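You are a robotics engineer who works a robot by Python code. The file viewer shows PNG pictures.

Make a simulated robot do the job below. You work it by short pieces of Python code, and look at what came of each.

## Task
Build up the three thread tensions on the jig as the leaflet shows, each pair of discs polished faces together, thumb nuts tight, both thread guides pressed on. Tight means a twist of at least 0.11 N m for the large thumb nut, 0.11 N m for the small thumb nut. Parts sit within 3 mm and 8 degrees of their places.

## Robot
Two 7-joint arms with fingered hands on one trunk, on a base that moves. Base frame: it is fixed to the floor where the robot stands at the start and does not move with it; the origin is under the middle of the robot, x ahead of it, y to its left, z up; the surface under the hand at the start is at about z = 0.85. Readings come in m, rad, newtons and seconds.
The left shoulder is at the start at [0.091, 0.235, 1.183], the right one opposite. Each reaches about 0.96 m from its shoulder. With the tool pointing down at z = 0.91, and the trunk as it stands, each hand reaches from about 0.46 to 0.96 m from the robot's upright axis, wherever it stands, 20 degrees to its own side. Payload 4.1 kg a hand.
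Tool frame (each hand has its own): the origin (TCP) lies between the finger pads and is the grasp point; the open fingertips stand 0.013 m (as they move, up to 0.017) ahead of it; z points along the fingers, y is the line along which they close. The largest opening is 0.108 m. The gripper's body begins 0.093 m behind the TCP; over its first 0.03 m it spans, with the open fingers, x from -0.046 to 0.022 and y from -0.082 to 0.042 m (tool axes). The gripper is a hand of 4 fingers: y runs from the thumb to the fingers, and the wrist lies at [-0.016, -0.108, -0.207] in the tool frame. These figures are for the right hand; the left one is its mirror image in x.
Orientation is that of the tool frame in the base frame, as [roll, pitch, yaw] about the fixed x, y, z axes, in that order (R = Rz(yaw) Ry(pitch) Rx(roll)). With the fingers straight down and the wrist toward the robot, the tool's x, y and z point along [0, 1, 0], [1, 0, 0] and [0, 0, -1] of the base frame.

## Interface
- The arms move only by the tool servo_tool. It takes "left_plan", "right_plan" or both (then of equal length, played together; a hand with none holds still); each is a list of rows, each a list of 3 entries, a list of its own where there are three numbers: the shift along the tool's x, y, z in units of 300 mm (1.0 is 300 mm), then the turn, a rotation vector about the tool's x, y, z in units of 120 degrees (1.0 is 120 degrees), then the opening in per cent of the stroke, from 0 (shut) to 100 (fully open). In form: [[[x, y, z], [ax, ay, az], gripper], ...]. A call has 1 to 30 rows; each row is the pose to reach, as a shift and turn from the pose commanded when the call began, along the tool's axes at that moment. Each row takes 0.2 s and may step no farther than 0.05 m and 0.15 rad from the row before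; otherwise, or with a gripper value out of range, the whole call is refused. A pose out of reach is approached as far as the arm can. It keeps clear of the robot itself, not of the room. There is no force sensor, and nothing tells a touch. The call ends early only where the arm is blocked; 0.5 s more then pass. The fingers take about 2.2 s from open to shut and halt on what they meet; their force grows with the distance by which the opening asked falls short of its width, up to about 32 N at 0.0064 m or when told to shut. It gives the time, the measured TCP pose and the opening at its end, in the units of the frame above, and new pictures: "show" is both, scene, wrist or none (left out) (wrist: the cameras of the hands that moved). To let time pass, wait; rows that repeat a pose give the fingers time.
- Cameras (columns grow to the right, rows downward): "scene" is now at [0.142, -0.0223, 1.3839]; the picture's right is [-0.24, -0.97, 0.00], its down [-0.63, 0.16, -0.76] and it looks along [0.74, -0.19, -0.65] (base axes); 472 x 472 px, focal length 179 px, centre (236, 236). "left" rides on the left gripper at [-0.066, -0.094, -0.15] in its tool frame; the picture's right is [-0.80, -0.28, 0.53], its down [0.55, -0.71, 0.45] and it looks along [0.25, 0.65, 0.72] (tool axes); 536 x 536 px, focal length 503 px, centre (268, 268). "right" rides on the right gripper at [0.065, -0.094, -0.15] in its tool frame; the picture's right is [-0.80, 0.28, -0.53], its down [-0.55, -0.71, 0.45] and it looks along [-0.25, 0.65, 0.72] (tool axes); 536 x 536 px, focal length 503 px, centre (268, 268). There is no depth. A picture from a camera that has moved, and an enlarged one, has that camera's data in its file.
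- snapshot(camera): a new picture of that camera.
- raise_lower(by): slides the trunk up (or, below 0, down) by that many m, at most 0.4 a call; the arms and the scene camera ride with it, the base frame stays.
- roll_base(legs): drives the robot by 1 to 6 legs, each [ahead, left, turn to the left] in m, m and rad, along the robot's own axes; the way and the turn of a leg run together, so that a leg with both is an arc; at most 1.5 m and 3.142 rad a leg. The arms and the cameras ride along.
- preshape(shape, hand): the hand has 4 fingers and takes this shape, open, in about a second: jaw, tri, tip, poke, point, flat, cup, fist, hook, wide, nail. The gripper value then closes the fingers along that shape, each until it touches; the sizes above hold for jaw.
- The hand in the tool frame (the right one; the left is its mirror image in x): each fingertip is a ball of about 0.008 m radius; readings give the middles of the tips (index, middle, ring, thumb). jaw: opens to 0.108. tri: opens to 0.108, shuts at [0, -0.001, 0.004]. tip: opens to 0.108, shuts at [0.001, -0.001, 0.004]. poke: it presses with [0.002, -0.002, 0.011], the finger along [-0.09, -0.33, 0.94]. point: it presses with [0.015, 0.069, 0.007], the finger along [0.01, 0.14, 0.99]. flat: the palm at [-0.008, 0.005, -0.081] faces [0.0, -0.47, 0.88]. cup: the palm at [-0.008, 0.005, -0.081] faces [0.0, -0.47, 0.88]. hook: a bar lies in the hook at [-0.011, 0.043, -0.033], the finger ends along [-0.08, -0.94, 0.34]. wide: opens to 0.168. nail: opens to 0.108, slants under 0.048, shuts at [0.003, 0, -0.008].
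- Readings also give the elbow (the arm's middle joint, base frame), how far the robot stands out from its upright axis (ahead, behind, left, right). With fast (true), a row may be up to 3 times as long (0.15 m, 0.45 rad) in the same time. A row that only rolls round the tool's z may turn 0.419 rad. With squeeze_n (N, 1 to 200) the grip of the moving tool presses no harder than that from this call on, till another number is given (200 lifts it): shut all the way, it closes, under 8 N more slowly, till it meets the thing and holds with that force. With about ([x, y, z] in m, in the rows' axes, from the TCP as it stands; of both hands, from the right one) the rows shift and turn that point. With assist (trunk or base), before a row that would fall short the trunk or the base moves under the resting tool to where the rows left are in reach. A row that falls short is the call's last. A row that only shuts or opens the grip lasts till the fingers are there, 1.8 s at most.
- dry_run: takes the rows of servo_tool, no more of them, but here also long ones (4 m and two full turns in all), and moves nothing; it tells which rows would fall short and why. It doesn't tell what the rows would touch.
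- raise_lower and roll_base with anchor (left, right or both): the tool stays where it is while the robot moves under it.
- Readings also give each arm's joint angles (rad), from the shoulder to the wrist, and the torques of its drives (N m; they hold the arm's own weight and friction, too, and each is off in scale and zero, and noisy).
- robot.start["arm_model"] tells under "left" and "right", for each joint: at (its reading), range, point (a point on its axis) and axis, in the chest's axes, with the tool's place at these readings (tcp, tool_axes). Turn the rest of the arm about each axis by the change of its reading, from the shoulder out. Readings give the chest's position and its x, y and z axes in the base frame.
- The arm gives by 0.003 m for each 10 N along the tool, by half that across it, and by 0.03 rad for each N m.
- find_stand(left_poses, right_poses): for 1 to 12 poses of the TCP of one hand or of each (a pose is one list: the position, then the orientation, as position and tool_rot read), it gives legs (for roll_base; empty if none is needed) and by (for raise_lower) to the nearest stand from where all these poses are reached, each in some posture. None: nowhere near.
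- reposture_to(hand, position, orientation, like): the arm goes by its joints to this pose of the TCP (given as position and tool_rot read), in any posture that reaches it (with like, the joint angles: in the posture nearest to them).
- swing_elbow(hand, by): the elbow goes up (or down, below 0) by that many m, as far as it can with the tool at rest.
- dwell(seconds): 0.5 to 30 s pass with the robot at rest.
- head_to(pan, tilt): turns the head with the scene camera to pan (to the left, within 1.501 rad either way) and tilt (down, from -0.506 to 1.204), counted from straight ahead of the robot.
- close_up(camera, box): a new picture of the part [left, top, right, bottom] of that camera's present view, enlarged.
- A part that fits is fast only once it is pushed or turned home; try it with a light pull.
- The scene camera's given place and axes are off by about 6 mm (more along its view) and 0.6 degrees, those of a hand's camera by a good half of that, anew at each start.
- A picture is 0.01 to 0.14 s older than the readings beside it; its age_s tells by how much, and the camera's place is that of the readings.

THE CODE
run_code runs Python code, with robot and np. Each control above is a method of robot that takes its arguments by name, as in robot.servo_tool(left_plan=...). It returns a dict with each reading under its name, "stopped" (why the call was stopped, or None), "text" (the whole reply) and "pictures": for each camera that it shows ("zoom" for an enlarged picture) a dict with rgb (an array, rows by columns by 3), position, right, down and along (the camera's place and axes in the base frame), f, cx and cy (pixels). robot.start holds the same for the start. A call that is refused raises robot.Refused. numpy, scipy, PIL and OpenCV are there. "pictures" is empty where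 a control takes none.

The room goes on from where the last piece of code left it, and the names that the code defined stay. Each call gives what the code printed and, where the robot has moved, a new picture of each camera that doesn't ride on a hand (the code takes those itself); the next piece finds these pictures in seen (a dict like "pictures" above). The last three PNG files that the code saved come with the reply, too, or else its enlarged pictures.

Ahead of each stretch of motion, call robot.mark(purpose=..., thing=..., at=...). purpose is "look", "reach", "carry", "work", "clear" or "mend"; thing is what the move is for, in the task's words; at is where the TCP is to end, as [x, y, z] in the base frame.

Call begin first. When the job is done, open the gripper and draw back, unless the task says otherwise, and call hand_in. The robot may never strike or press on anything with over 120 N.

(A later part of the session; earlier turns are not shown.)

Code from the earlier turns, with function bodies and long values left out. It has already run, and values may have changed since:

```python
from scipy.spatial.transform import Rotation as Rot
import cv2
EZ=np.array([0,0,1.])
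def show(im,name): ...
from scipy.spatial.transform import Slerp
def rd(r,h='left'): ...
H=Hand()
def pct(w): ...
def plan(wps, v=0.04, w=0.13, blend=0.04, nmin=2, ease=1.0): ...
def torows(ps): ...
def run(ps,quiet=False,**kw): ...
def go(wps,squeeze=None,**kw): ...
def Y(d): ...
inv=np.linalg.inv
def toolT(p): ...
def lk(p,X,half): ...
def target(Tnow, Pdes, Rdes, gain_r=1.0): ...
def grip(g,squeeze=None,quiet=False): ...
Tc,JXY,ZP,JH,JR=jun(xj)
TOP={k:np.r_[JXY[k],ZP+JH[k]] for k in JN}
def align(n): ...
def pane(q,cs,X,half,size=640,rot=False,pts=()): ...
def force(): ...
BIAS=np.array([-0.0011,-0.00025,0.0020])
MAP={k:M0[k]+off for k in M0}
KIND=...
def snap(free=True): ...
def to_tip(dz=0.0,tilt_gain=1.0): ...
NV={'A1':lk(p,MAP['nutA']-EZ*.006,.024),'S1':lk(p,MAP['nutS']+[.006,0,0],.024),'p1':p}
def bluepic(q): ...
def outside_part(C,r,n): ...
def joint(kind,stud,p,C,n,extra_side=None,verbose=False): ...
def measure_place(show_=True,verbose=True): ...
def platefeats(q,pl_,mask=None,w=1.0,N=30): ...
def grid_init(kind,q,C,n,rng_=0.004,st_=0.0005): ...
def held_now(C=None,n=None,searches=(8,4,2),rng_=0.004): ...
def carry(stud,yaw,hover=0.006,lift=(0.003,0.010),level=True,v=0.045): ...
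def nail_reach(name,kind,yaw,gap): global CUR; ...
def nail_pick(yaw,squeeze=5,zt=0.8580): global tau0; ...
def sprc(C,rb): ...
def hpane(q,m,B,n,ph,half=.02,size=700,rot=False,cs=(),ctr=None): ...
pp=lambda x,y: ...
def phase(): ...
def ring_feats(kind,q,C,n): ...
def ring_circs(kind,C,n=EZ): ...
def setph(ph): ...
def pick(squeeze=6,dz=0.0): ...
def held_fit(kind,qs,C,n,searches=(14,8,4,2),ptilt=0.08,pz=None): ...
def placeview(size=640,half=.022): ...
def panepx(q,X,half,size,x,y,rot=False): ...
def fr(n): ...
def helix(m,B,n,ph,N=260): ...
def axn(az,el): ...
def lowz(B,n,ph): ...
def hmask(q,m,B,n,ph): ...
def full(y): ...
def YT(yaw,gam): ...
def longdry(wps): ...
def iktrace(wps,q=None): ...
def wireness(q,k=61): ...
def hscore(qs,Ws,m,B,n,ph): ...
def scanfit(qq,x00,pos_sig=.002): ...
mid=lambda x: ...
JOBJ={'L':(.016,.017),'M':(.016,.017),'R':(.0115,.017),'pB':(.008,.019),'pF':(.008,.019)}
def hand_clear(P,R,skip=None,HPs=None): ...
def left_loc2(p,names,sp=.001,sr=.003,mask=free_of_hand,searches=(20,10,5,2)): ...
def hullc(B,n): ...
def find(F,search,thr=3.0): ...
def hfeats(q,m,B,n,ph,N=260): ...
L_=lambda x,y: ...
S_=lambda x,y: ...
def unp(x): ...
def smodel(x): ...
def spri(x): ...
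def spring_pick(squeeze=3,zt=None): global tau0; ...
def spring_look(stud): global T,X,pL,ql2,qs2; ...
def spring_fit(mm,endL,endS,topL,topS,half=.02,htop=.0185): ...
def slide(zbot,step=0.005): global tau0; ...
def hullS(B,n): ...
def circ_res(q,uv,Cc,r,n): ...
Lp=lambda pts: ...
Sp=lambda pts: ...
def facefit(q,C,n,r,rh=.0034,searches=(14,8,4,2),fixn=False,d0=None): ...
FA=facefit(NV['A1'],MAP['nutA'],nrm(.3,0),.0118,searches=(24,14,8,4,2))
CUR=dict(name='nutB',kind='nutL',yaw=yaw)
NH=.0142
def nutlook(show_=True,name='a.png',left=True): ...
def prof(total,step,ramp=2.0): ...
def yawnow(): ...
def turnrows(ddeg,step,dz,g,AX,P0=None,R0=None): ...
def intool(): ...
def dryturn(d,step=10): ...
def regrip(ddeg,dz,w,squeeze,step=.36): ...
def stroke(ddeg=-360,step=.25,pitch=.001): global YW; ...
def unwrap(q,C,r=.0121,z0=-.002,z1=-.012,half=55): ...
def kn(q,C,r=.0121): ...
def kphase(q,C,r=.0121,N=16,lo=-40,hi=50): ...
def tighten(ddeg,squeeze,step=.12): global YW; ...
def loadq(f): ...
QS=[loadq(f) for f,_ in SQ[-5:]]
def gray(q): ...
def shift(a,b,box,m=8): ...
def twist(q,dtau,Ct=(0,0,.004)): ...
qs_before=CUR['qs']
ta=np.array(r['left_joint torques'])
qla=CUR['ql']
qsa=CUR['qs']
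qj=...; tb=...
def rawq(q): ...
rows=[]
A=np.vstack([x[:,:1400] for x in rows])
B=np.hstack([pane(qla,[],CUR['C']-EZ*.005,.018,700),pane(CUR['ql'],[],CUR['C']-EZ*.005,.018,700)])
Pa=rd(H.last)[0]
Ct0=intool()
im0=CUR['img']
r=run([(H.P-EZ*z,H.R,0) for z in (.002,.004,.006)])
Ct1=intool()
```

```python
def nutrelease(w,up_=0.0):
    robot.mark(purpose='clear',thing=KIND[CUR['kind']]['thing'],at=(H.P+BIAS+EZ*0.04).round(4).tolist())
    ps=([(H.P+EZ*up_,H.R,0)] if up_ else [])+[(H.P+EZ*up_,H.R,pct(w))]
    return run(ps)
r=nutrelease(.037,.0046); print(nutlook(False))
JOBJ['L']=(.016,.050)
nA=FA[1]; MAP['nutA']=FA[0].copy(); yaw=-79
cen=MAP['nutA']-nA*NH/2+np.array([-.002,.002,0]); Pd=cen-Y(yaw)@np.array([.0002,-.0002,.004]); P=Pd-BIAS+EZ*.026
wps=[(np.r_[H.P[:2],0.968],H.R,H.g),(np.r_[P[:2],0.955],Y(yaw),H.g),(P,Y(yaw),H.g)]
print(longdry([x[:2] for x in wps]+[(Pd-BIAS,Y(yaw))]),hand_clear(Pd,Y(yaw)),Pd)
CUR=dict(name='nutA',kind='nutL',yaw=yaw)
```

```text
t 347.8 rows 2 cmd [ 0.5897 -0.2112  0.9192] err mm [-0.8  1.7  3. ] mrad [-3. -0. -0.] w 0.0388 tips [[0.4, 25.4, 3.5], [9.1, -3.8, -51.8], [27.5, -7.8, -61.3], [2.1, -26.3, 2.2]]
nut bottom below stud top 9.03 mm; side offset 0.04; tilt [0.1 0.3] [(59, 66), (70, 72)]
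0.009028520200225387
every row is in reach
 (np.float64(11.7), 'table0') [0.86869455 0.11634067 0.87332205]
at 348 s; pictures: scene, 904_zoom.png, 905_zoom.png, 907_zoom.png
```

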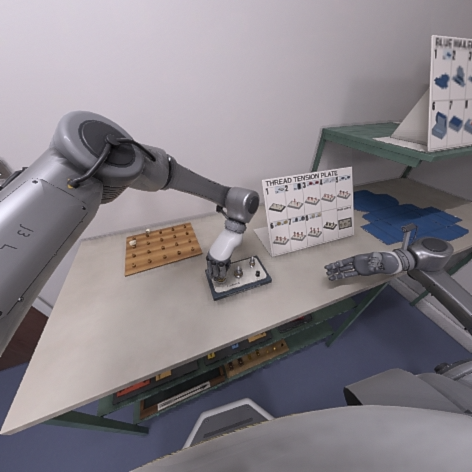

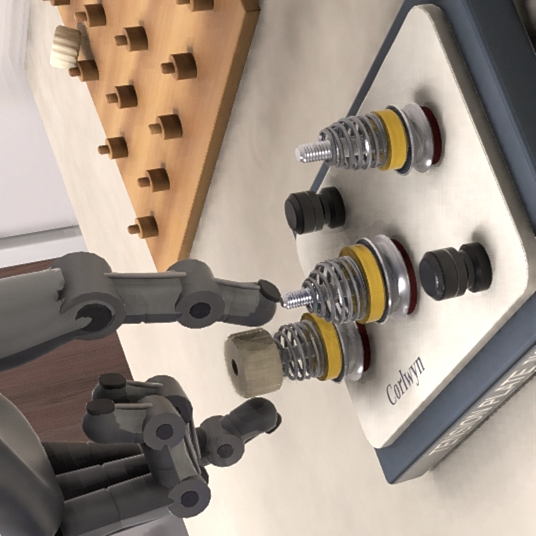

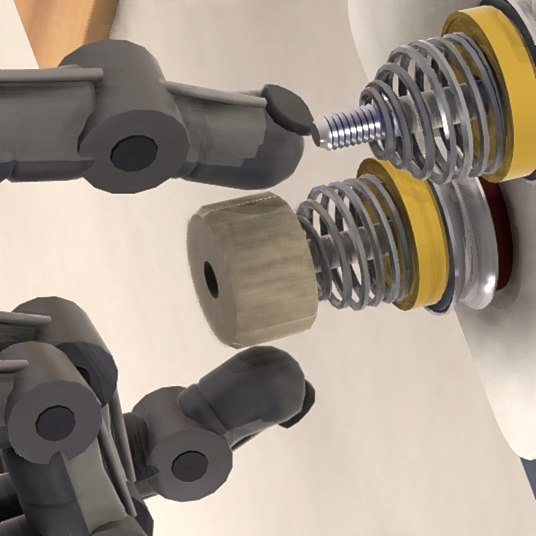

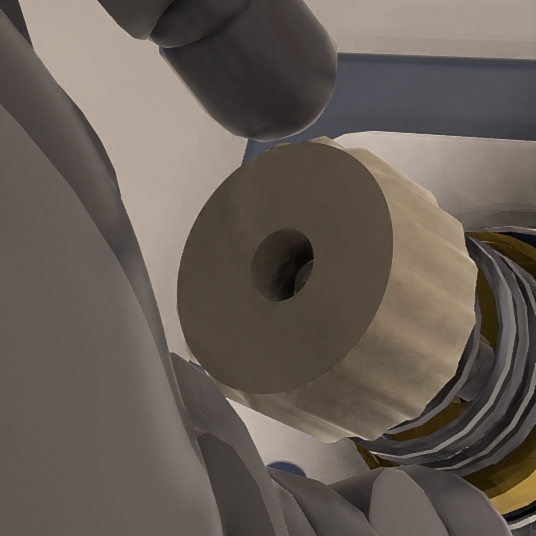

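```python
robot.mark(purpose='reach',thing='large thumb nut',at=Pd.round(4).tolist())
r=go(wps,v=.045,w=.14,blend=.022); print(r['left_joint angles'])
p=snap(); T=toolT(p); q=lk(p,MAP['nutA']-EZ*.004,.03); NV['A2']=q; NV['p2']=p
C1=grid_init('nutL',q,MAP['nutA'],nA,.009,.00075); F=facefit(q,C1,nA,.01156); print(F,(F[0]-MAP['nutA'])*1000)
c,n,r_,rh,_=F
show(np.hstack([pane(q,[(c,r_,n),(c,rh,n),(c-n*NH,.0119,n)],c-n*.005,.028,700),cv2.resize(p['rgb'],(700,700))]),'a.png')
```

```text
t 352.9 rows 23 cmd [0.8698 0.1166 0.8973] err mm [1.  1.1 0.9] mrad [-6. -0. -2.] w 0.0388 tips [[0.4, 25.4, 3.5], [8.3, -4.0, -50.8], [26.8, -7.9, -59.5], [2.1, -26.3, 2.2]]
[1.471, 0.766, -2.136, 0.623, -0.059, 1.157, 1.403]
(array([0.87400005, 0.11892992, 0.87586579]), array([0.44011453, 0.07577634, 0.89473859]), np.float64(0.011706271671698973), np.float64(0.003403234073150707), [(64, 68), (48, 48)]) [0.02206737 3.76829575 0.19561134]
at 353 s; pictures: scene, a.png
```

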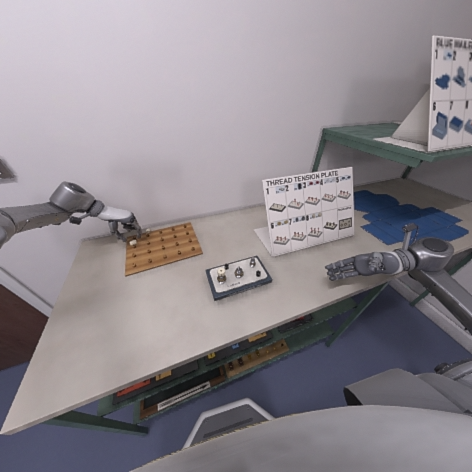

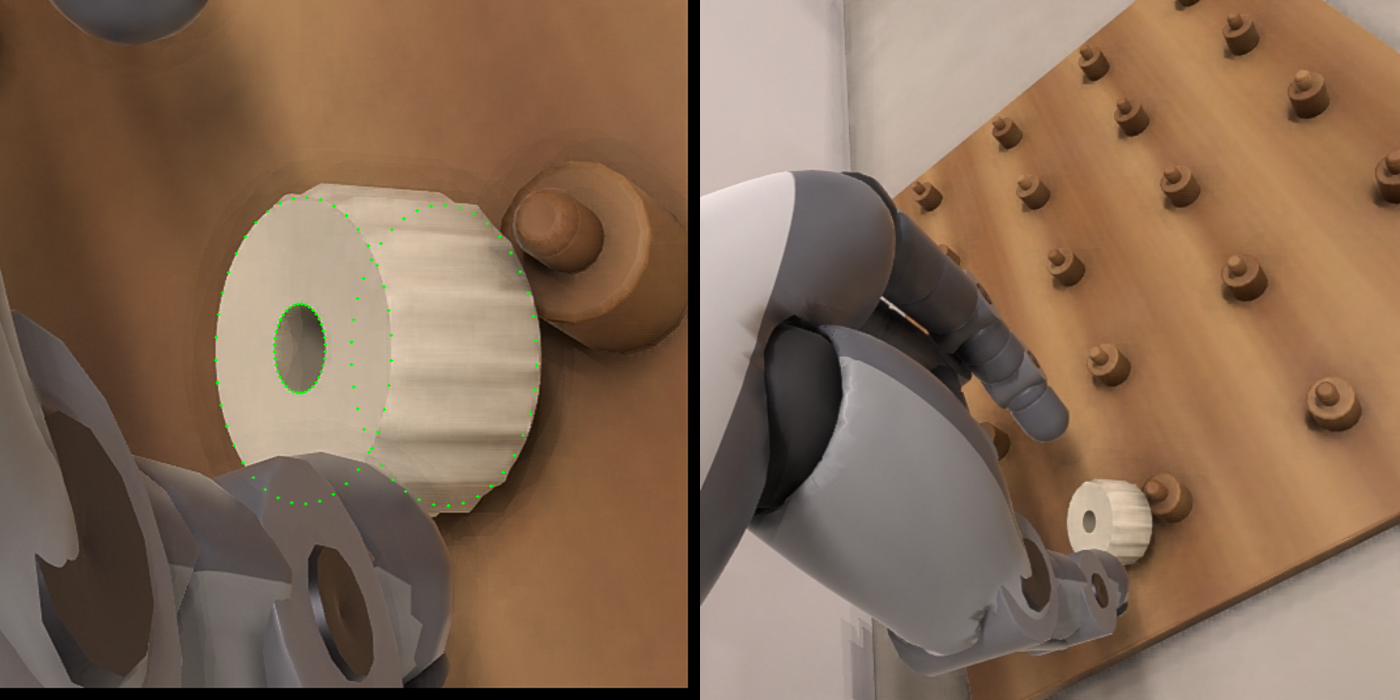

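```python
cA=np.array([0.8734,0.1194,0.8767]); nA=F[1]; yaw=-80
gp=cA-nA*.0065; Pd=gp-Y(yaw)@np.array([.0000,-.0002,.0036]); P,R=target(T,Pd,Y(yaw),gain_r=0.0)
robot.mark(purpose='reach',thing='large thumb nut',at=Pd.round(4).tolist())
tau0=np.array(H.last['left_joint torques'])
r=go([(np.r_[P[:2],0.6*H.P[2]+0.4*P[2]],R,H.g),(P,R,H.g)],v=0.012,blend=0.004)
e=rd(r)[0]-H.P-BIAS; print(force())
if not r['stopped'] and e[2]<.003:
    r=grip(0,squeeze=8); C_,n_,info=held_now(cA,nA,searches=(6,3,2),rng_=.003); print(CUR['nt'],(CUR['Ct']-CUR['nt']*.0065)*1000); show(CUR['img'],'a.png')
```

```text
t 355.0 rows 5 cmd [0.8712 0.1185 0.8728] err mm [-1.3  1.3  0.8] mrad [-2. -2.  4.] w 0.0388 tips [[0.4, 25.4, 3.5], [8.3, -4.0, -50.8], [26.8, -7.9, -59.5], [2.1, -26.3, 2.2]]
[ 0.1 -0.8 -0.9]
t 356.3 rows 1 cmd [0.8712 0.1185 0.8728] err mm [-1.4  1.3  1. ] mrad [-2. -2.  4.] w 0.0254 tips [[0.1, 19.7, 3.8], [9.2, -3.8, -53.1], [27.3, -7.4, -61.0], [-0.3, -17.6, 2.9]]
held in tool [ 4.4  1.6 -2.3] tilt [26.1  1.2] [(48, 54), (72, 72), (5, 14)]
[ 0.45338183  0.06389377 -0.88902334] [1.41085458 1.15171588 3.46801956]
at 356 s; pictures: scene, a.png
```

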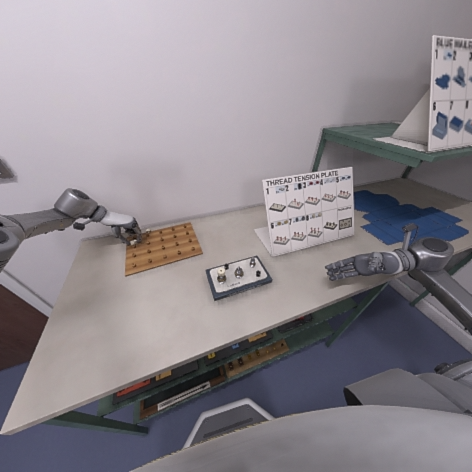

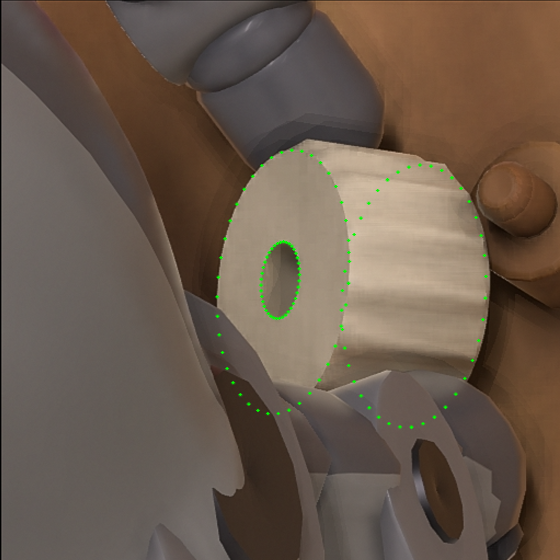

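```python
robot.mark(purpose='carry',thing='large thumb nut',at=[0.5948,-0.2736,0.927])
r=run([(H.P+np.array([x,0,z]),H.R,0) for x,z in ((0,.0002),(.0003,.001),(.001,.004),(.002,.011))])
C_,n_,info=held_now(searches=(6,3,2),rng_=.003); print(CUR['nt'],(CUR['Ct']-CUR['nt']*.0065)*1000); show(CUR['img'],'a.png')
```

```text
t 357.6 rows 4 cmd [0.8732 0.1185 0.8838] err mm [-2.2 -0.5  2.3] mrad [-2. -2.  4.] w 0.0255 tips [[0.1, 21.1, 4.0], [9.0, -4.5, -60.2], [26.5, -6.7, -67.1], [0.2, -17.0, 3.0]]
held in tool [ 4.6  2.1 -2.6] tilt [26.2  1.6] [(47, 50), (72, 72), (3, 11)]
[ 0.4563235   0.05616422 -0.88803966] [1.62161208 1.71910481 3.21083848]
at 358 s; pictures: scene, a.png
```

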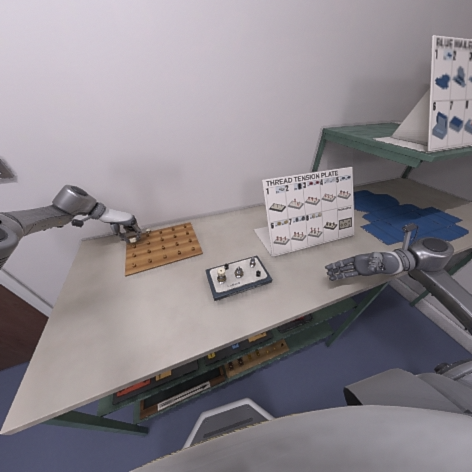

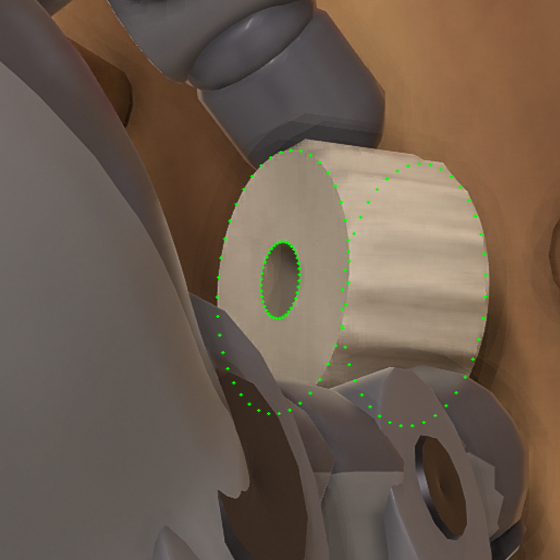

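```python
yaw=0; R=align(Y(yaw)@CUR['nt'])@Y(yaw); Pd=TOP['M']+EZ*(.006+NH)-R@CUR['Ct']
txt=longdry([(np.r_[H.P[:2],.945],H.R),(np.r_[Pd[:2],.962],R),(Pd,R),(Pd-EZ*.012,R)]); print(txt,hand_clear(Pd-EZ*.013,R,skip='M'))
if 'every row' in txt:
    r=carry('M',yaw,hover=.006,lift=(),level=True,v=.042); print(r['left_joint angles'])
    measure_place()
```

```text
left hand would fall short: row 3, 4, 5, 6 (row 3: joint 5, 7 at its end (1 is at the shoulder); short by 0.042 m and 0.14 rad; another posture of the arm reaches the last pose; with assist the robot looks for a place from which the rows are in reach)
 (np.float64(17.0), 'M3')
at 358 s; pictures: scene
```

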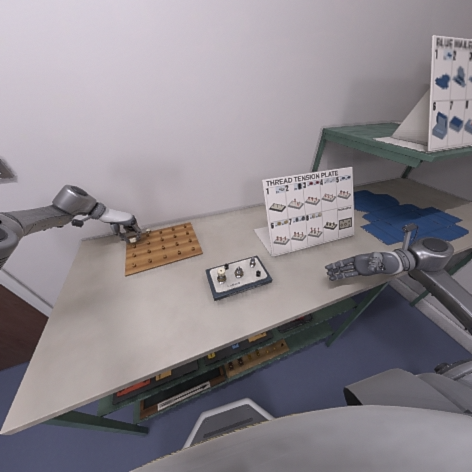

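```python
def finedry(wps,n=28):
    pts=[(H.P,H.R)]+list(wps); L=[max(np.linalg.norm(b[0]-a[0])/.3,Rot.from_matrix(a[1].T@b[1]).magnitude(),1e-3) for a,b in zip(pts,pts[1:])]
    ks=np.maximum(1,np.floor(np.array(L)/sum(L)*(n-len(L))+1).astype(int)); out=[]
    for (a,b),k in zip(zip(pts,pts[1:]),ks):
        sl=Slerp([0,1],Rot.from_matrix([a[1],b[1]])); out+=[(a[0]+(b[0]-a[0])*(i+1)/k,sl((i+1)/k).as_matrix(),30) for i in range(k)]
    return ks.tolist(),robot.dry_run(left_plan=torows(out))['text'].split('left fingertips')[0].strip()
for yaw in (0,-15,-30,-45,-60):
    R=align(Y(yaw)@CUR['nt'])@Y(yaw); Pd=TOP['M']+EZ*(.006+NH)-R@CUR['Ct']
    w_=[(np.r_[H.P[:2],.945],H.R),(np.r_[Pd[:2],.962],R),(Pd-EZ*.012,R)]
    print(yaw,finedry(w_),hand_clear(Pd-EZ*.013,R,skip='M')); iktrace(w_[:1]+[((w_[0][0]+w_[1][0])/2,Slerp([0,1],Rot.from_matrix([H.R,R]))(.5).as_matrix())]+w_[1:]+[(Pd-EZ*.012,Y(10))])
```

```text
0 ([3, 21, 2], 'left hand would fall short: row 16, 17, 18, 19, 20, 21, 22, 23, 24, 25, 26 (row 16: joint 5, 7 at its end (1 is at the shoulder); short by 0.02 m and 0.07 rad; another posture of the arm reaches the last pose; with assist the robot looks for a place from which the rows are in reach)') (np.float64(17.0), 'M3')
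   [ 1.51  0.75 -2.15  0.54 -0.06  1.26  1.43] 0.0 elbow [0.54 0.23 1.2 ] wrist [0.87 0.23 1.15]
   [ 2.15  0.66 -2.54  1.64 -0.72  0.14  2.97] 35.0 elbow [0.5  0.14 1.41] wrist [ 0.67 -0.03  1.17]
   [ 2.76 -0.26 -2.26  1.86  1.97 -0.71  1.91] 0.1 elbow [ 0.3  -0.22  1.41] wrist [ 0.47 -0.35  1.15]
   [ 2.73 -0.33 -2.3   1.84  1.94 -0.66  1.98] 0.0 elbow [ 0.31 -0.24  1.39] wrist [ 0.47 -0.35  1.11]
   [ 2.71 -0.18 -2.48  2.06  1.2  -0.29  2.97] 0.1 elbow [ 0.33 -0.2   1.43] wrist [ 0.48 -0.28  1.13]
-15 ([3, 21, 2], 'left hand would fall short: row 17, 18, 19, 20, 21, 22, 23, 24, 25, 26 (row 17: joint 5, 7 at its end (1 is at the shoulder); short by 0.008 m and 0.035 rad; another posture of the arm reaches the last pose; with assist the robot looks for a place from which the rows are in reach)') (np.float64(17.0), 'M3')
   [ 1.51  0.75 -2.15  0.54 -0.06  1.26  1.43] 0.0 elbow [0.54 0.23 1.2 ] wrist [0.87 0.23 1.15]
   [ 2.16  0.67 -2.54  1.69 -0.82  0.07  2.97] 14.2 elbow [0.49 0.14 1.41] wrist [ 0.65 -0.02  1.17]
   [ 2.94 -0.34 -2.4   2.02  1.59 -0.31  2.16] 0.0 elbow [ 0.25 -0.25  1.41] wrist [ 0.46 -0.32  1.15]
   [ 2.85 -0.37 -2.41  2.    1.44 -0.37  2.3 ] 0.0 elbow [ 0.27 -0.25  1.39] wrist [ 0.46 -0.32  1.11]
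   [ 2.65 -0.12 -2.42  2.07  1.24 -0.4   2.89] 0.0 elbow [ 0.35 -0.18  1.43] wrist [ 0.48 -0.28  1.13]
-30 ([3, 21, 2], 'every row is in reach') (np.float64(17.0), 'M3')
   [ 1.51  0.75 -2.15  0.54 -0.06  1.26  1.43] 0.0 elbow [0.54 0.23 1.2 ] wrist [0.87 0.23 1.15]
   [ 2.13  0.71 -2.54  1.75 -0.64 -0.01  2.66] 0.2 elbow [0.49 0.16 1.4 ] wrist [ 0.65 -0.01  1.16]
   [ 2.79 -0.17 -2.46  2.1   0.82 -0.42  2.53] 0.0 elbow [ 0.3  -0.2   1.44] wrist [ 0.45 -0.28  1.15]
   [ 2.71 -0.22 -2.46  2.07  0.8  -0.49  2.57] 0.0 elbow [ 0.32 -0.21  1.42] wrist [ 0.45 -0.28  1.11]
   [ 2.64 -0.11 -2.42  2.07  1.24 -0.41  2.89] 0.2 elbow [ 0.35 -0.18  1.43] wrist [ 0.48 -0.28  1.13]
-45 ([3, 21, 2], 'every row is in reach') (np.float64(17.0), 'M3')
   [ 1.51  0.75 -2.15  0.54 -0.06  1.26  1.43] 0.0 elbow [0.54 0.23 1.2 ] wrist [0.87 0.23 1.15]
   [ 2.05  0.81 -2.44  1.78 -0.39  0.01  2.19] 0.0 elbow [0.5  0.2  1.38] wrist [0.65 0.   1.16]
   [ 2.54  0.09 -2.38  2.17  0.57 -0.68  2.29] 0.0 elbow [ 0.4  -0.11  1.46] wrist [ 0.45 -0.24  1.15]
   [ 2.46  0.03 -2.39  2.14  0.53 -0.75  2.32] 0.0 elbow [ 0.42 -0.12  1.43] wrist [ 0.45 -0.24  1.11]
   [ 2.42  0.07 -2.24  2.08  1.25 -0.75  2.72] 0.0 elbow [ 0.43 -0.11  1.43] wrist [ 0.48 -0.28  1.13]
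-60 ([3, 21, 2], 'every row is in reach') (np.float64(14.7), 'L3')
   [ 1.51  0.75 -2.15  0.54 -0.06  1.26  1.43] 0.0 elbow [0.54 0.23 1.2 ] wrist [0.87 0.23 1.15]
   [ 1.95  0.88 -2.32  1.75 -0.41  0.11  2.03] 0.0 elbow [0.5  0.23 1.35] wrist [0.66 0.01 1.16]
   [ 2.49  0.15 -2.46  2.15  0.13 -0.62  2.38] 0.0 elbow [ 0.42 -0.08  1.46] wrist [ 0.46 -0.21  1.15]
   [ 2.42  0.1  -2.48  2.12  0.12 -0.69  2.39] 0.0 elbow [ 0.44 -0.09  1.43] wrist [ 0.46 -0.21  1.11]
   [ 2.53 -0.   -2.32  2.08  1.25 -0.6   2.79] 0.0 elbow [ 0.4  -0.14  1.44] wrist [ 0.48 -0.28  1.13]
at 358 s; pictures: scene
```

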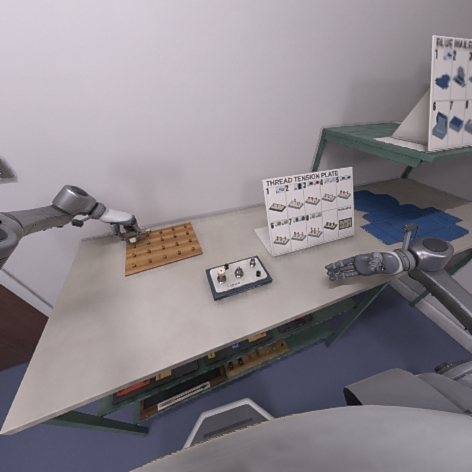

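```python
r=carry('M',-45,hover=.006,lift=(),level=True,v=.042); print(r['left_joint angles'])
measure_place()
```

```text
t 361.9 rows 16 cmd [ 0.5926 -0.2741  0.9355] err mm [-0.3  0.2  0.4] mrad [ 0.  3. -0.] w 0.0194 tips [[-0.1, 20.4, 3.9], [8.4, -2.8, -59.3], [26.5, -6.7, -67.1], [-0.5, -16.7, 3.5]]
[2.293, 0.195, -2.224, 2.185, 0.651, -0.941, 2.026]
scan t,u -1.7 1.2 [(1, 3), (4, 10), (12, 15), (10, 14), (10, 14), (0, 6), (2, 5), (24, 24)]
tool-cmd-bias [ 0.5 -0.2  1.1] slip [1.5 1.  2.2] B-top [3.02 0.63 5.82] tilt [-0.7  0.1] [(39, 48), (72, 72), (2, 9), (42, 53), (72, 72), (2, 16), (23, 24), (2, 6), (2, 7), (2, 5), (3, 9), (0, 5), (2, 5), (24, 24)]
at 362 s; pictures: scene, a.png
```

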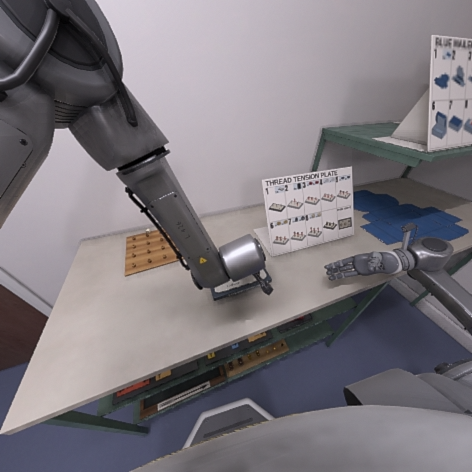

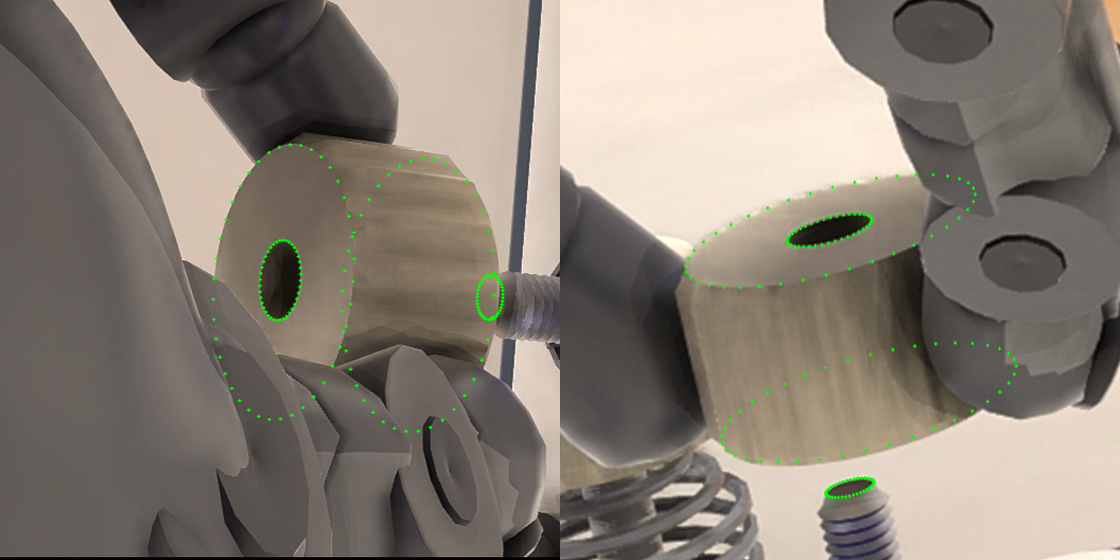

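```python
p=CUR['p']; Xs=TOP['M']-EZ*.004; qz=lk(p,Xs,.012)
cs=[(TOP['M']-EZ*z,.003) for z in (.002,.005,.008)]+[(TOP['M'],JR[0])]
show(np.hstack([pane(qz,cs,Xs,.01,700),pane(CUR['qs'],cs,Xs,.01,700,rot=True)]),'a.png')
```

```text
at 362 s; pictures: a.png
```

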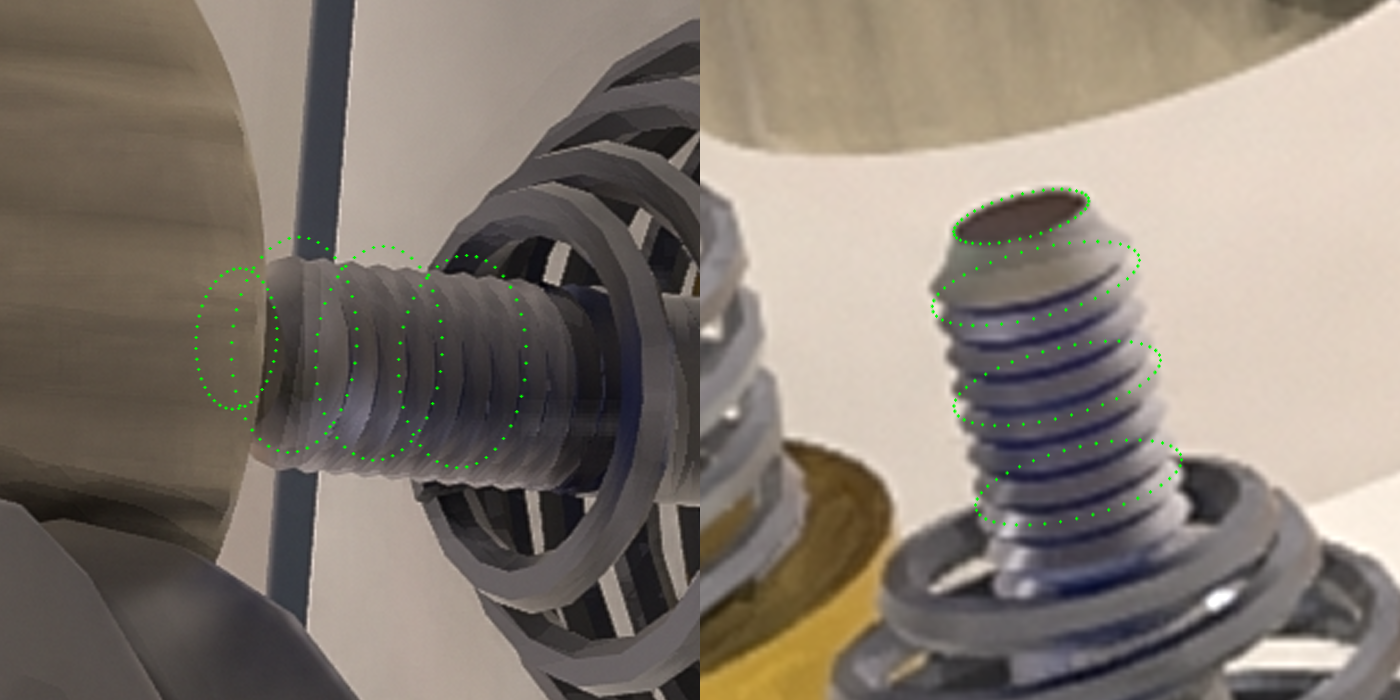

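```python
def refit(dv):
    ql=dict(CUR['ql']); ql['position']=ql['position']+dv; T=CUR['T'].copy(); T[:3,3]+=dv
    C,n,info=held_fit(CUR['kind'],[ql,CUR['qs']],CUR['C']+dv,CUR['n'],(5,3,2)); B=C-n*NH
    CUR.update(T=T,C=C,n=n,B=B,ql=ql,Ct=(inv(T)@np.r_[C,1])[:3],nt=T[:3,:3].T@n)
    print('B-top',((B-TOP[CUR['stud']])*1000).round(2),'tilt',np.degrees(n[:2]).round(1),info,'tool-cmd-bias',((T[:3,3]-H.P-BIAS)*1000).round(1))
refit(-qz['down']*.00054)
P,R=to_tip(0.0); tau0=np.array(H.last['left_joint torques']); z0=H.P[2]
r=run([(P+EZ*dz,R,0) for dz in (.004,.002,.0005,-.001,-.003,-.005,-.006)]); print(force())
CUR['C']=np.r_[JXY['M'],TOP['M'][2]-.005+NH]; nutlook()
```

```text
B-top [2.91 0.08 5.98] tilt [-0.7  0.1] [(38, 45), (72, 72), (3, 8), (42, 52), (72, 72), (2, 19)] tool-cmd-bias [ 0.4 -0.8  1.2]
t 363.8 rows 7 cmd [ 0.5898 -0.2742  0.9236] err mm [-0.3 -0.7  1.9] mrad [-1. -1. -2.] w 0.0197 tips [[0.0, 20.7, 4.2], [8.4, -2.8, -59.3], [26.5, -6.7, -67.1], [-0.1, -16.1, 2.6]]
[ 3.9 -1.9 -2.1]
nut bottom below stud top 4.97 mm; side offset 0.04; tilt [0.1 0.1] [(45, 60), (72, 72)]
at 364 s; pictures: scene, a.png
```

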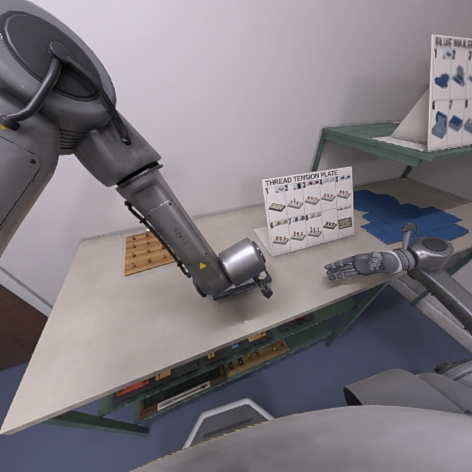

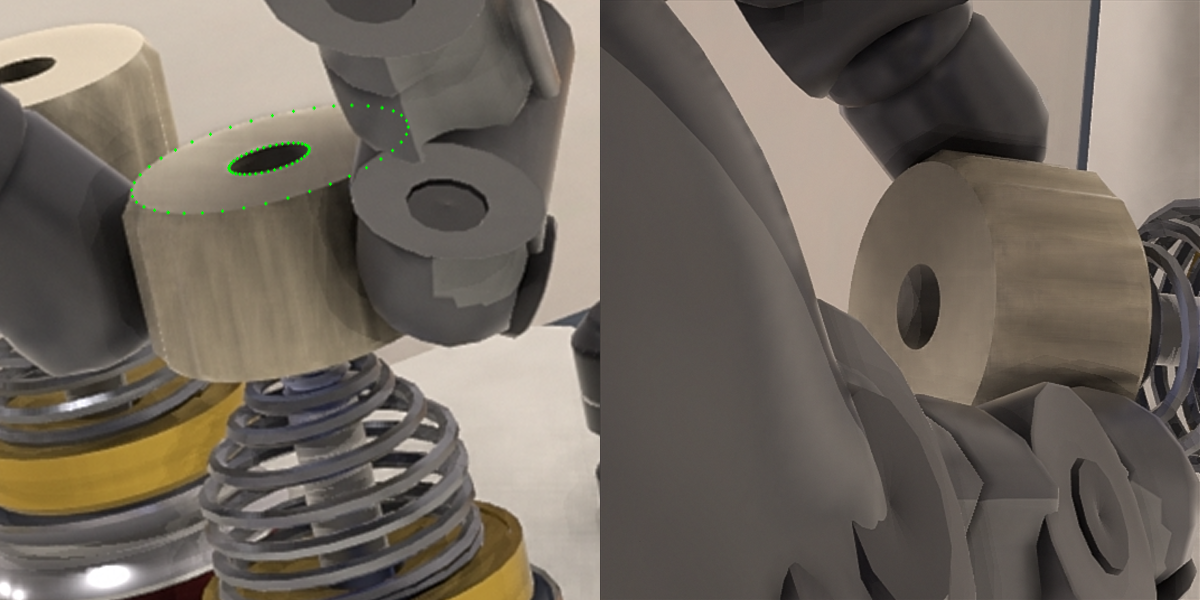

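```python
k='M'; AX=np.r_[JXY[k]+[.0010,.0007],0]; P=np.r_[JXY[k]+[.0004,0],.9250]; YW=20; w=pct(.037)
tr=[(P,Y(YW))]+[(P,Y(YW-a)) for a in (90,180,270,360)]
txt=finedry(tr,29); print(txt)
if 'every row' in txt[1]:
    robot.mark(purpose='work',thing='large thumb nut',at=(P+BIAS).round(4).tolist())
    P0=H.P.copy(); g0=H.g; H.g=w; ps=[(H.P,H.R,w)]+plan([(P,Y(YW),w)],w=.14); H.g=g0
    r=run(ps+[(P,Y(YW),0)],squeeze_n=8); print(r['left_joint angles']); nutlook(); intool()
```

```text
([4, 6, 6, 6, 6], "left hand would fall short: row 21, 22, 23, 24 (row 21: the arm would meet the robot's body; short by 0.0 m and 0.785 rad; another posture of the arm reaches the last pose; with assist the robot looks for a place from which the rows are in reach)")
at 364 s; pictures: scene
```

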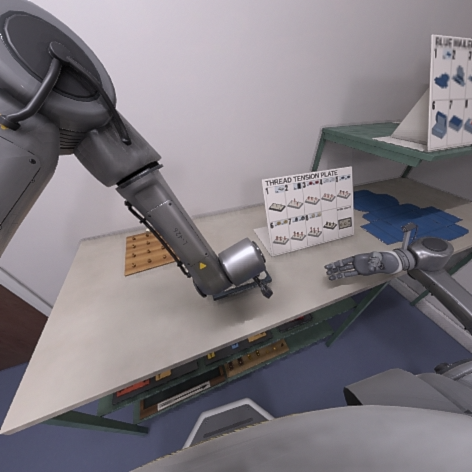

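```python
for y0 in (50,70,90,105):
    print(y0,finedry([(P,Y(10)),(P,Y(y0)),(P,Y(-30)),(P,Y(-130)),(P,Y(-215))],30))
iktrace([(P,Y(a)) for a in (0,20,40,60,80,100,60,20,-30,-80,-130,-180,-215)])
```

```text
50 ([5, 3, 6, 7, 6], 'every row is in reach')
70 ([4, 4, 7, 7, 6], 'every row is in reach')
90 ([4, 5, 7, 6, 5], "left hand would fall short: row 9, 10 (row 9: the arm would meet the robot's body; short by 0.0 m and 0.262 rad; another posture of the arm reaches the last pose; with assist the robot looks for a place from which the rows are in reach)")
105 ([4, 5, 8, 6, 5], "left hand would fall short: row 8, 9, 10, 11 (row 8: the arm would meet the robot's body; short by 0.0 m and 0.192 rad; another posture of the arm reaches the last pose; with assist the robot looks for a place from which the rows are in reach)")
   [ 2.04  0.31 -1.97  2.12  1.03 -1.15  2.42] 0.0 elbow [0.53 0.01 1.35] wrist [ 0.49 -0.26  1.13]
   [ 2.05  0.23 -1.91  2.03  1.29 -1.3   2.61] 0.1 elbow [ 0.52 -0.03  1.34] wrist [ 0.49 -0.3   1.13]
   [ 2.06  0.16 -1.85  1.9   1.54 -1.42  2.78] 0.1 elbow [ 0.51 -0.05  1.34] wrist [ 0.5  -0.33  1.13]
   [ 2.04  0.09 -1.81  1.74  1.77 -1.53  2.95] 0.1 elbow [ 0.51 -0.07  1.32] wrist [ 0.53 -0.36  1.13]
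   [ 2.25 -0.06 -2.01  1.53  2.23 -1.37  2.97] 0.0 elbow [ 0.46 -0.14  1.35] wrist [ 0.56 -0.38  1.13]
   [ 2.32 -0.19 -2.19  1.31  2.64 -1.39  2.97] 0.0 elbow [ 0.43 -0.18  1.34] wrist [ 0.6  -0.38  1.13]
   [ 2.49 -0.16 -2.19  1.68  2.28 -1.01  2.69] 0.0 elbow [ 0.39 -0.18  1.39] wrist [ 0.53 -0.36  1.13]
   [ 2.67 -0.17 -2.37  2.02  1.62 -0.44  2.73] 0.0 elbow [ 0.34 -0.19  1.42] wrist [ 0.49 -0.3   1.13]
   [ 2.35  0.22 -2.44  2.07  0.31 -0.46  2.76] 0.0 elbow [ 0.46 -0.05  1.43] wrist [ 0.51 -0.21  1.13]
   [ 1.98  0.51 -2.2   1.8  -0.3   0.09  2.23] 0.0 elbow [0.53 0.09 1.34] wrist [ 0.59 -0.16  1.13]
   [ 1.75  0.44 -1.92  1.39 -0.41  0.88  1.52] 0.0 elbow [0.56 0.09 1.26] wrist [ 0.68 -0.2   1.13]
   [ 1.76  0.19 -1.91  1.   -0.51  1.52  0.85] 0.0 elbow [ 0.55 -0.01  1.23] wrist [ 0.7  -0.29  1.13]
   [ 1.82  0.05 -1.95  0.88 -0.7   1.76  0.35] 0.0 elbow [ 0.53 -0.06  1.24] wrist [ 0.67 -0.35  1.13]
at 364 s; pictures: scene
```

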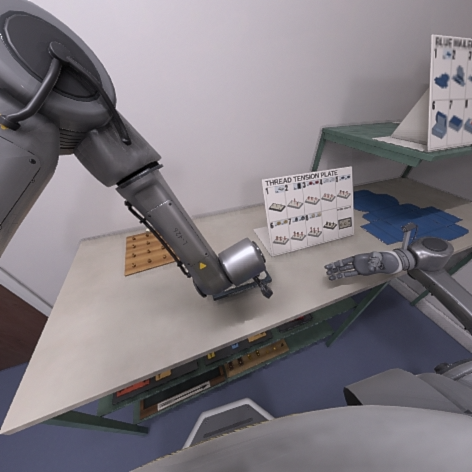

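```python
YW=56; Q=Rot.from_euler('z',np.radians(YW-20)).as_matrix(); P=AX+Q@(np.r_[JXY[k]+[.0004,0],.9250]-AX)
txt=finedry([(P,Y(YW))]+[(P,Y(YW-a)) for a in (90,180,270)],29); print(txt)
if 'every row' in txt[1]:
    robot.mark(purpose='work',thing='large thumb nut',at=(P+BIAS).round(4).tolist())
    g0=H.g; H.g=w; ps=[(H.P,H.R,w)]+plan([(P,Y(YW),w)],w=.14); H.g=g0
    r=run(ps+[(P,Y(YW),0)],squeeze_n=8); print(r['left_joint angles']); nutlook(); intool()
```

```text
([7, 7, 7, 7], 'every row is in reach')
t 370.5 rows 17 cmd [ 0.5958 -0.2738  0.925 ] err mm [0.2 0.9 1.9] mrad [1. 2. 3.] w 0.0197 tips [[-1.0, 18.5, 5.3], [8.9, -4.1, -60.0], [26.8, -6.5, -68.8], [1.6, -18.5, 3.1]]
[1.997, 0.131, -1.761, 1.794, 1.688, -1.585, 2.937]
nut bottom below stud top 4.95 mm; side offset 0.14; tilt [ 0.1 -0.2] [(38, 45), (37, 39)]
nut in tool [-0.7 -0.  -3.3] seen-true [ 1.3 -0.4 -1.8] tool-cmd [-0.2  0.3  0.9] [(51, 60), (72, 72)]
at 370 s; pictures: scene, a.png
```

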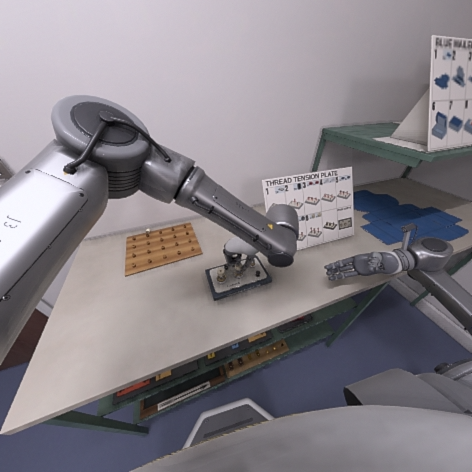

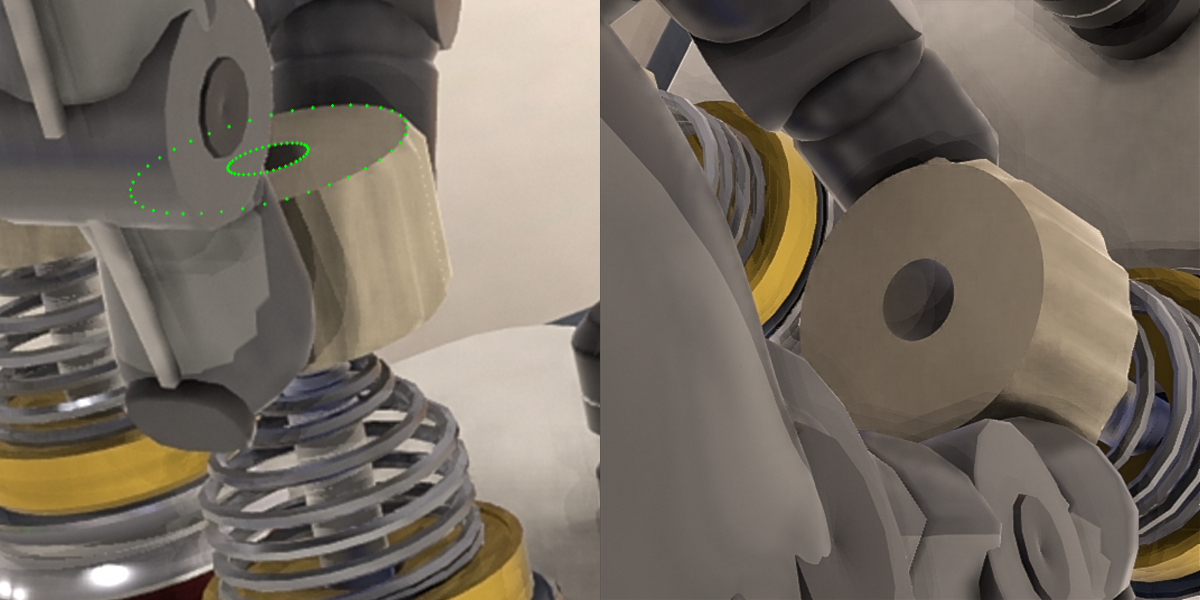

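```python
SD=270
def safe(ddeg): 
    t=dryturn(ddeg,step=abs(ddeg)/20); 
    if 'every row' not in t: print(t)
    return 'every row' in t
d0=.00496
if safe(-SD):
    ps=turnrows(-SD,.25,-.00075,0,AX); ps=[(P_-EZ*.001*min(1,(i+1)/2),R_,g_) for i,(P_,R_,g_) in enumerate(ps)]
    r=run(ps); YW-=SD; CUR['C']=CUR['C']-EZ*.00075; print(r['left_joint angles']); d=nutlook(); intool()
```

```text
left hand would fall short: row 14, 15, 16, 17, 18, 19, 20 (row 14: the arm would meet the robot's body; short by 0.0 m and 2.67 rad; another posture of the arm reaches the last pose; with assist the robot looks for a place from which the rows are in reach)
at 370 s; pictures: scene
```

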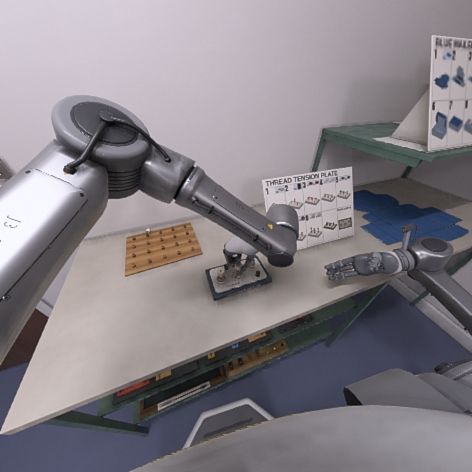

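```python
def torows(ps):
    out=[]; prev=np.zeros(3)
    for P,R,g in ps:
        v=Rot.from_matrix(H.R.T@R).as_rotvec(); a=np.linalg.norm(v)
        ax=v/a if a>1e-6 else (prev/np.linalg.norm(prev) if np.linalg.norm(prev)>1e-6 else EZ)
        v=min((ax*(a+2*np.pi*m) for m in (-2,-1,0,1,2)),key=lambda u:np.linalg.norm(u-prev)); prev=v
        out.append([(H.R.T@(P-H.P)/0.3).tolist(),(v/np.radians(120)).tolist(),float(np.clip(g,0,100))])
    return out
print(dryturn(-420,15))
iktrace([(H.P,Y(a)) for a in range(26,-365,-30)])
```

```text
Traceback (most recent call last):
  File "code177", line 10, in <module>
    print(dryturn(-420,15))
          ~~~~~~~^^^^^^^^^
  File "code146", line 9, in dryturn
    return robot.dry_run(left_plan=torows(ps))['text'].split('left fingertips')[0]
           ~~~~~~~~~~~~~^^^^^^^^^^^^^^^^^^^^^^
Refused: 3.3750000000000004 is not a number from -3.33333 to 3.33333
at 370 s; pictures: none, as the robot has not moved
```

```python
print(dryturn(-390,15))
iktrace([(H.P,Y(a)) for a in range(26,-365,-30)])
```

```text
every row is in reach

   [ 1.99  0.22 -1.84  1.99  1.34 -1.41  2.65] 0.2 elbow [ 0.53 -0.02  1.32] wrist [ 0.49 -0.31  1.13]
   [ 1.97  0.35 -1.93  2.13  0.97 -1.19  2.34] 0.2 elbow [0.54 0.03 1.33] wrist [ 0.49 -0.25  1.13]
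   [ 1.92  0.48 -2.    2.15  0.69 -0.85  1.96] 0.2 elbow [0.54 0.08 1.33] wrist [ 0.51 -0.2   1.13]
   [ 1.93  0.54 -2.09  2.06  0.59 -0.39  1.55] 0.0 elbow [0.54 0.11 1.33] wrist [ 0.56 -0.17  1.13]
   [ 2.03  0.47 -2.27  1.87  0.53  0.18  1.24] 0.0 elbow [0.53 0.07 1.36] wrist [ 0.62 -0.17  1.13]
   [ 2.06  0.34 -2.37  1.6   0.36  0.69  1.04] 0.2 elbow [0.53 0.02 1.35] wrist [ 0.67 -0.19  1.13]
   [ 2.03  0.2  -2.4   1.31  0.18  1.11  0.81] 0.1 elbow [ 0.53 -0.02  1.32] wrist [ 0.7  -0.24  1.13]
   [ 2.01  0.07 -2.41  1.08 -0.    1.43  0.5 ] 0.1 elbow [ 0.52 -0.07  1.3 ] wrist [ 0.7  -0.3   1.13]
   [ 2.04 -0.04 -2.41  0.96 -0.21  1.6   0.14] 0.1 elbow [ 0.5  -0.11  1.29] wrist [ 0.68 -0.35  1.13]
   [ 2.12 -0.1  -2.37  1.   -0.45  1.58 -0.23] 0.1 elbow [ 0.48 -0.13  1.31] wrist [ 0.63 -0.38  1.13]
   [ 2.23 -0.1  -2.31  1.17 -0.7   1.41 -0.53] 0.1 elbow [ 0.46 -0.14  1.34] wrist [ 0.57 -0.38  1.13]
   [ 2.32 -0.06 -2.25  1.38 -0.96  1.17 -0.76] 0.2 elbow [ 0.44 -0.14  1.37] wrist [ 0.52 -0.35  1.13]
   [ 2.39  0.01 -2.22  1.58 -1.27  0.89 -0.92] 0.0 elbow [ 0.43 -0.13  1.4 ] wrist [ 0.49 -0.31  1.13]
   [ 2.42  0.08 -2.24  1.74 -1.63  0.59 -1.03] 0.0 elbow [ 0.43 -0.11  1.43] wrist [ 0.49 -0.25  1.13]
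at 370 s; pictures: scene
```

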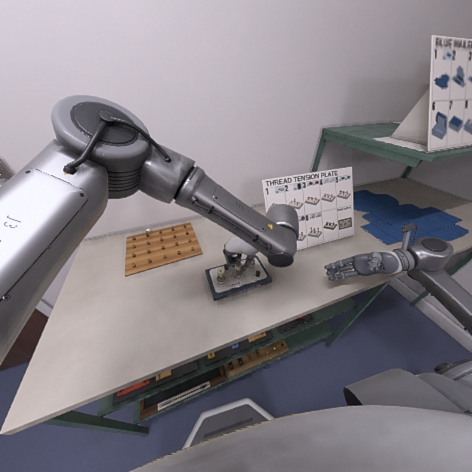

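```python
SD=390; d0=.00496
ps=turnrows(-SD,.25,-.001*SD/360,0,AX); ps=[(P_-EZ*.001*min(1,(i+1)/2),R_,g_) for i,(P_,R_,g_) in enumerate(ps)]; print(len(ps))
r=run(ps); YW-=SD; CUR['C']=CUR['C']-EZ*.001; print(r['left_joint angles']); d=nutlook(); intool()
print(dryturn(390,15))
```

```text
30
t 377.1 rows 30 cmd [ 0.5953 -0.2737  0.9229] err mm [-0.1  1.7  2.1] mrad [-1.  1. -7.] w 0.0195 tips [[-0.4, 17.1, 4.3], [9.1, -2.9, -63.2], [26.7, -3.7, -70.8], [1.6, -18.5, 3.1]]
[2.222, 0.126, -2.007, 1.606, -1.506, 1.129, -0.857]
nut bottom below stud top 6.07 mm; side offset 0.06; tilt [-0.   0.3] [(57, 64), (69, 72)]
nut in tool [ 0.1 -0.2 -3.5] seen-true [ 0.4  1.2 -0.7] tool-cmd [0.1 1.3 2.9] [(50, 58), (70, 72)]
every row is in reach
at 377 s; pictures: scene, a.png
```

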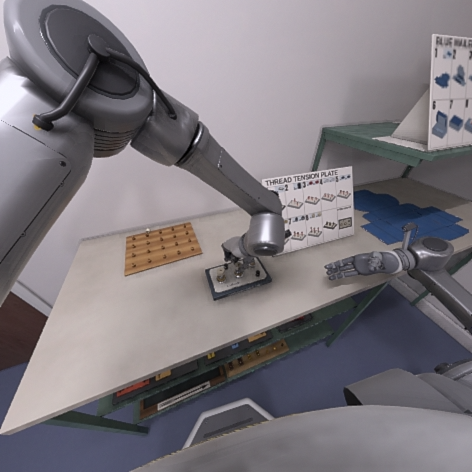

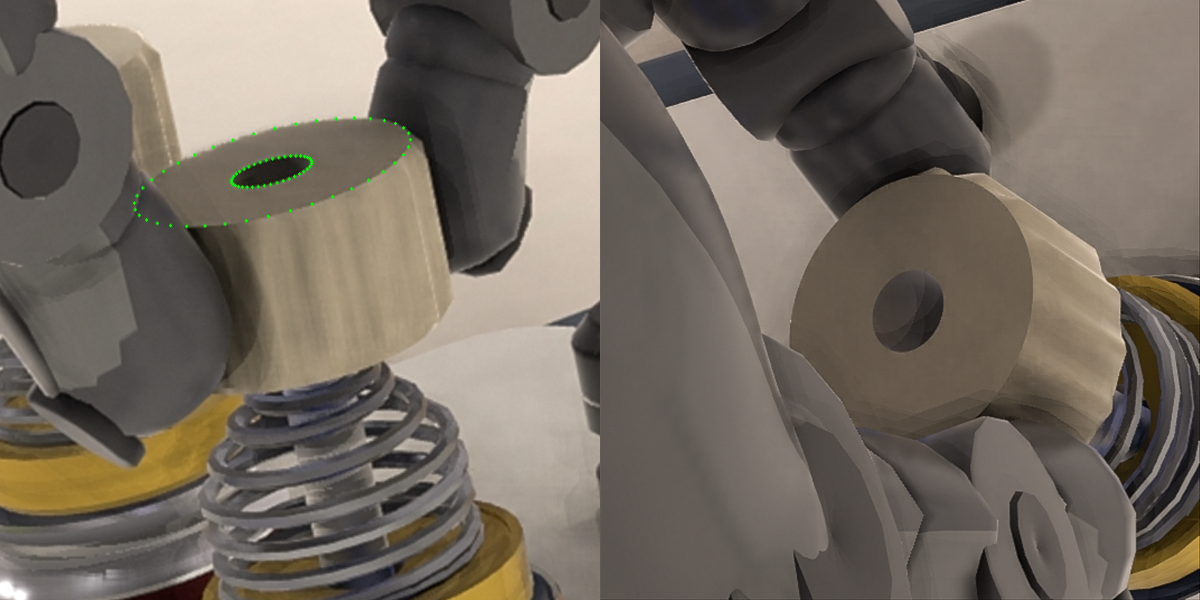

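```python
d0=d
for i in range(2):
    if not safe(SD): break
    r=regrip(SD,.001 if i==0 else 0,.036,8); YW+=SD
    if r['stopped'] or not safe(-SD): break
    r=stroke(-SD); d=nutlook(); intool()
    if r['stopped'] or d-d0<.00095: break
    d0=d
```

```text
t 384.6 rows 23 cmd [ 0.5958 -0.2738  0.9239] err mm [-1.8  0.9  1.6] mrad [-1. -1. -3.] w 0.0196 tips [[0.1, 19.0, 4.9], [8.7, -4.4, -55.9], [27.6, -7.4, -65.4], [0.0, -18.5, 3.0]]
t 391.1 rows 30 cmd [ 0.5953 -0.2737  0.9228] err mm [-1.  -0.1  2.9] mrad [ 1.  3. -4.] w 0.0183 tips [[-1.4, 18.3, 4.9], [9.1, -2.6, -63.3], [26.9, -4.1, -70.6], [0.0, -18.5, 3.0]]
yaw -334 [2.206, 0.127, -1.993, 1.6, -1.515, 1.15, -0.859] [18.65, 8.62, 3.95, -3.25, 0.2, 0.48, 0.34]
nut bottom below stud top 7.13 mm; side offset 0.05; tilt [-0.1  0.4] [(57, 63), (69, 72)]
nut in tool [ 0.2  0.4 -3. ] seen-true [0.5 0.3 0. ] tool-cmd [-0.2  0.   3.1] [(52, 55), (70, 71)]
t 398.2 rows 23 cmd [ 0.5958 -0.2738  0.9228] err mm [-1.3  0.1  2.7] mrad [-1.  2. -3.] w 0.021 tips [[-0.2, 17.9, 4.4], [9.2, -3.4, -54.5], [26.8, -6.7, -62.1], [0.0, -18.5, 3.0]]
t 404.7 rows 30 cmd [ 0.5953 -0.2737  0.9218] err mm [-1.5  0.1  2. ] mrad [ 1.  2. -5.] w 0.0193 tips [[0.0, 17.7, 4.9], [9.3, -4.0, -63.1], [27.0, -4.7, -70.8], [0.1, -16.8, 2.9]]
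yaw -334 [2.218, 0.122, -2.007, 1.602, -1.503, 1.133, -0.859] [18.15, 8.15, 5.25, -3.08, 0.19, 0.06, 0.39]
nut bottom below stud top 8.15 mm; side offset 0.07; tilt [0.  0.3] [(56, 61), (72, 72)]
nut in tool [-0.   0.5 -3. ] seen-true [-0.1  0.6 -1.3] tool-cmd [-1.   0.5  1.8] [(50, 57), (69, 71)]
at 405 s; pictures: scene, a.png
```

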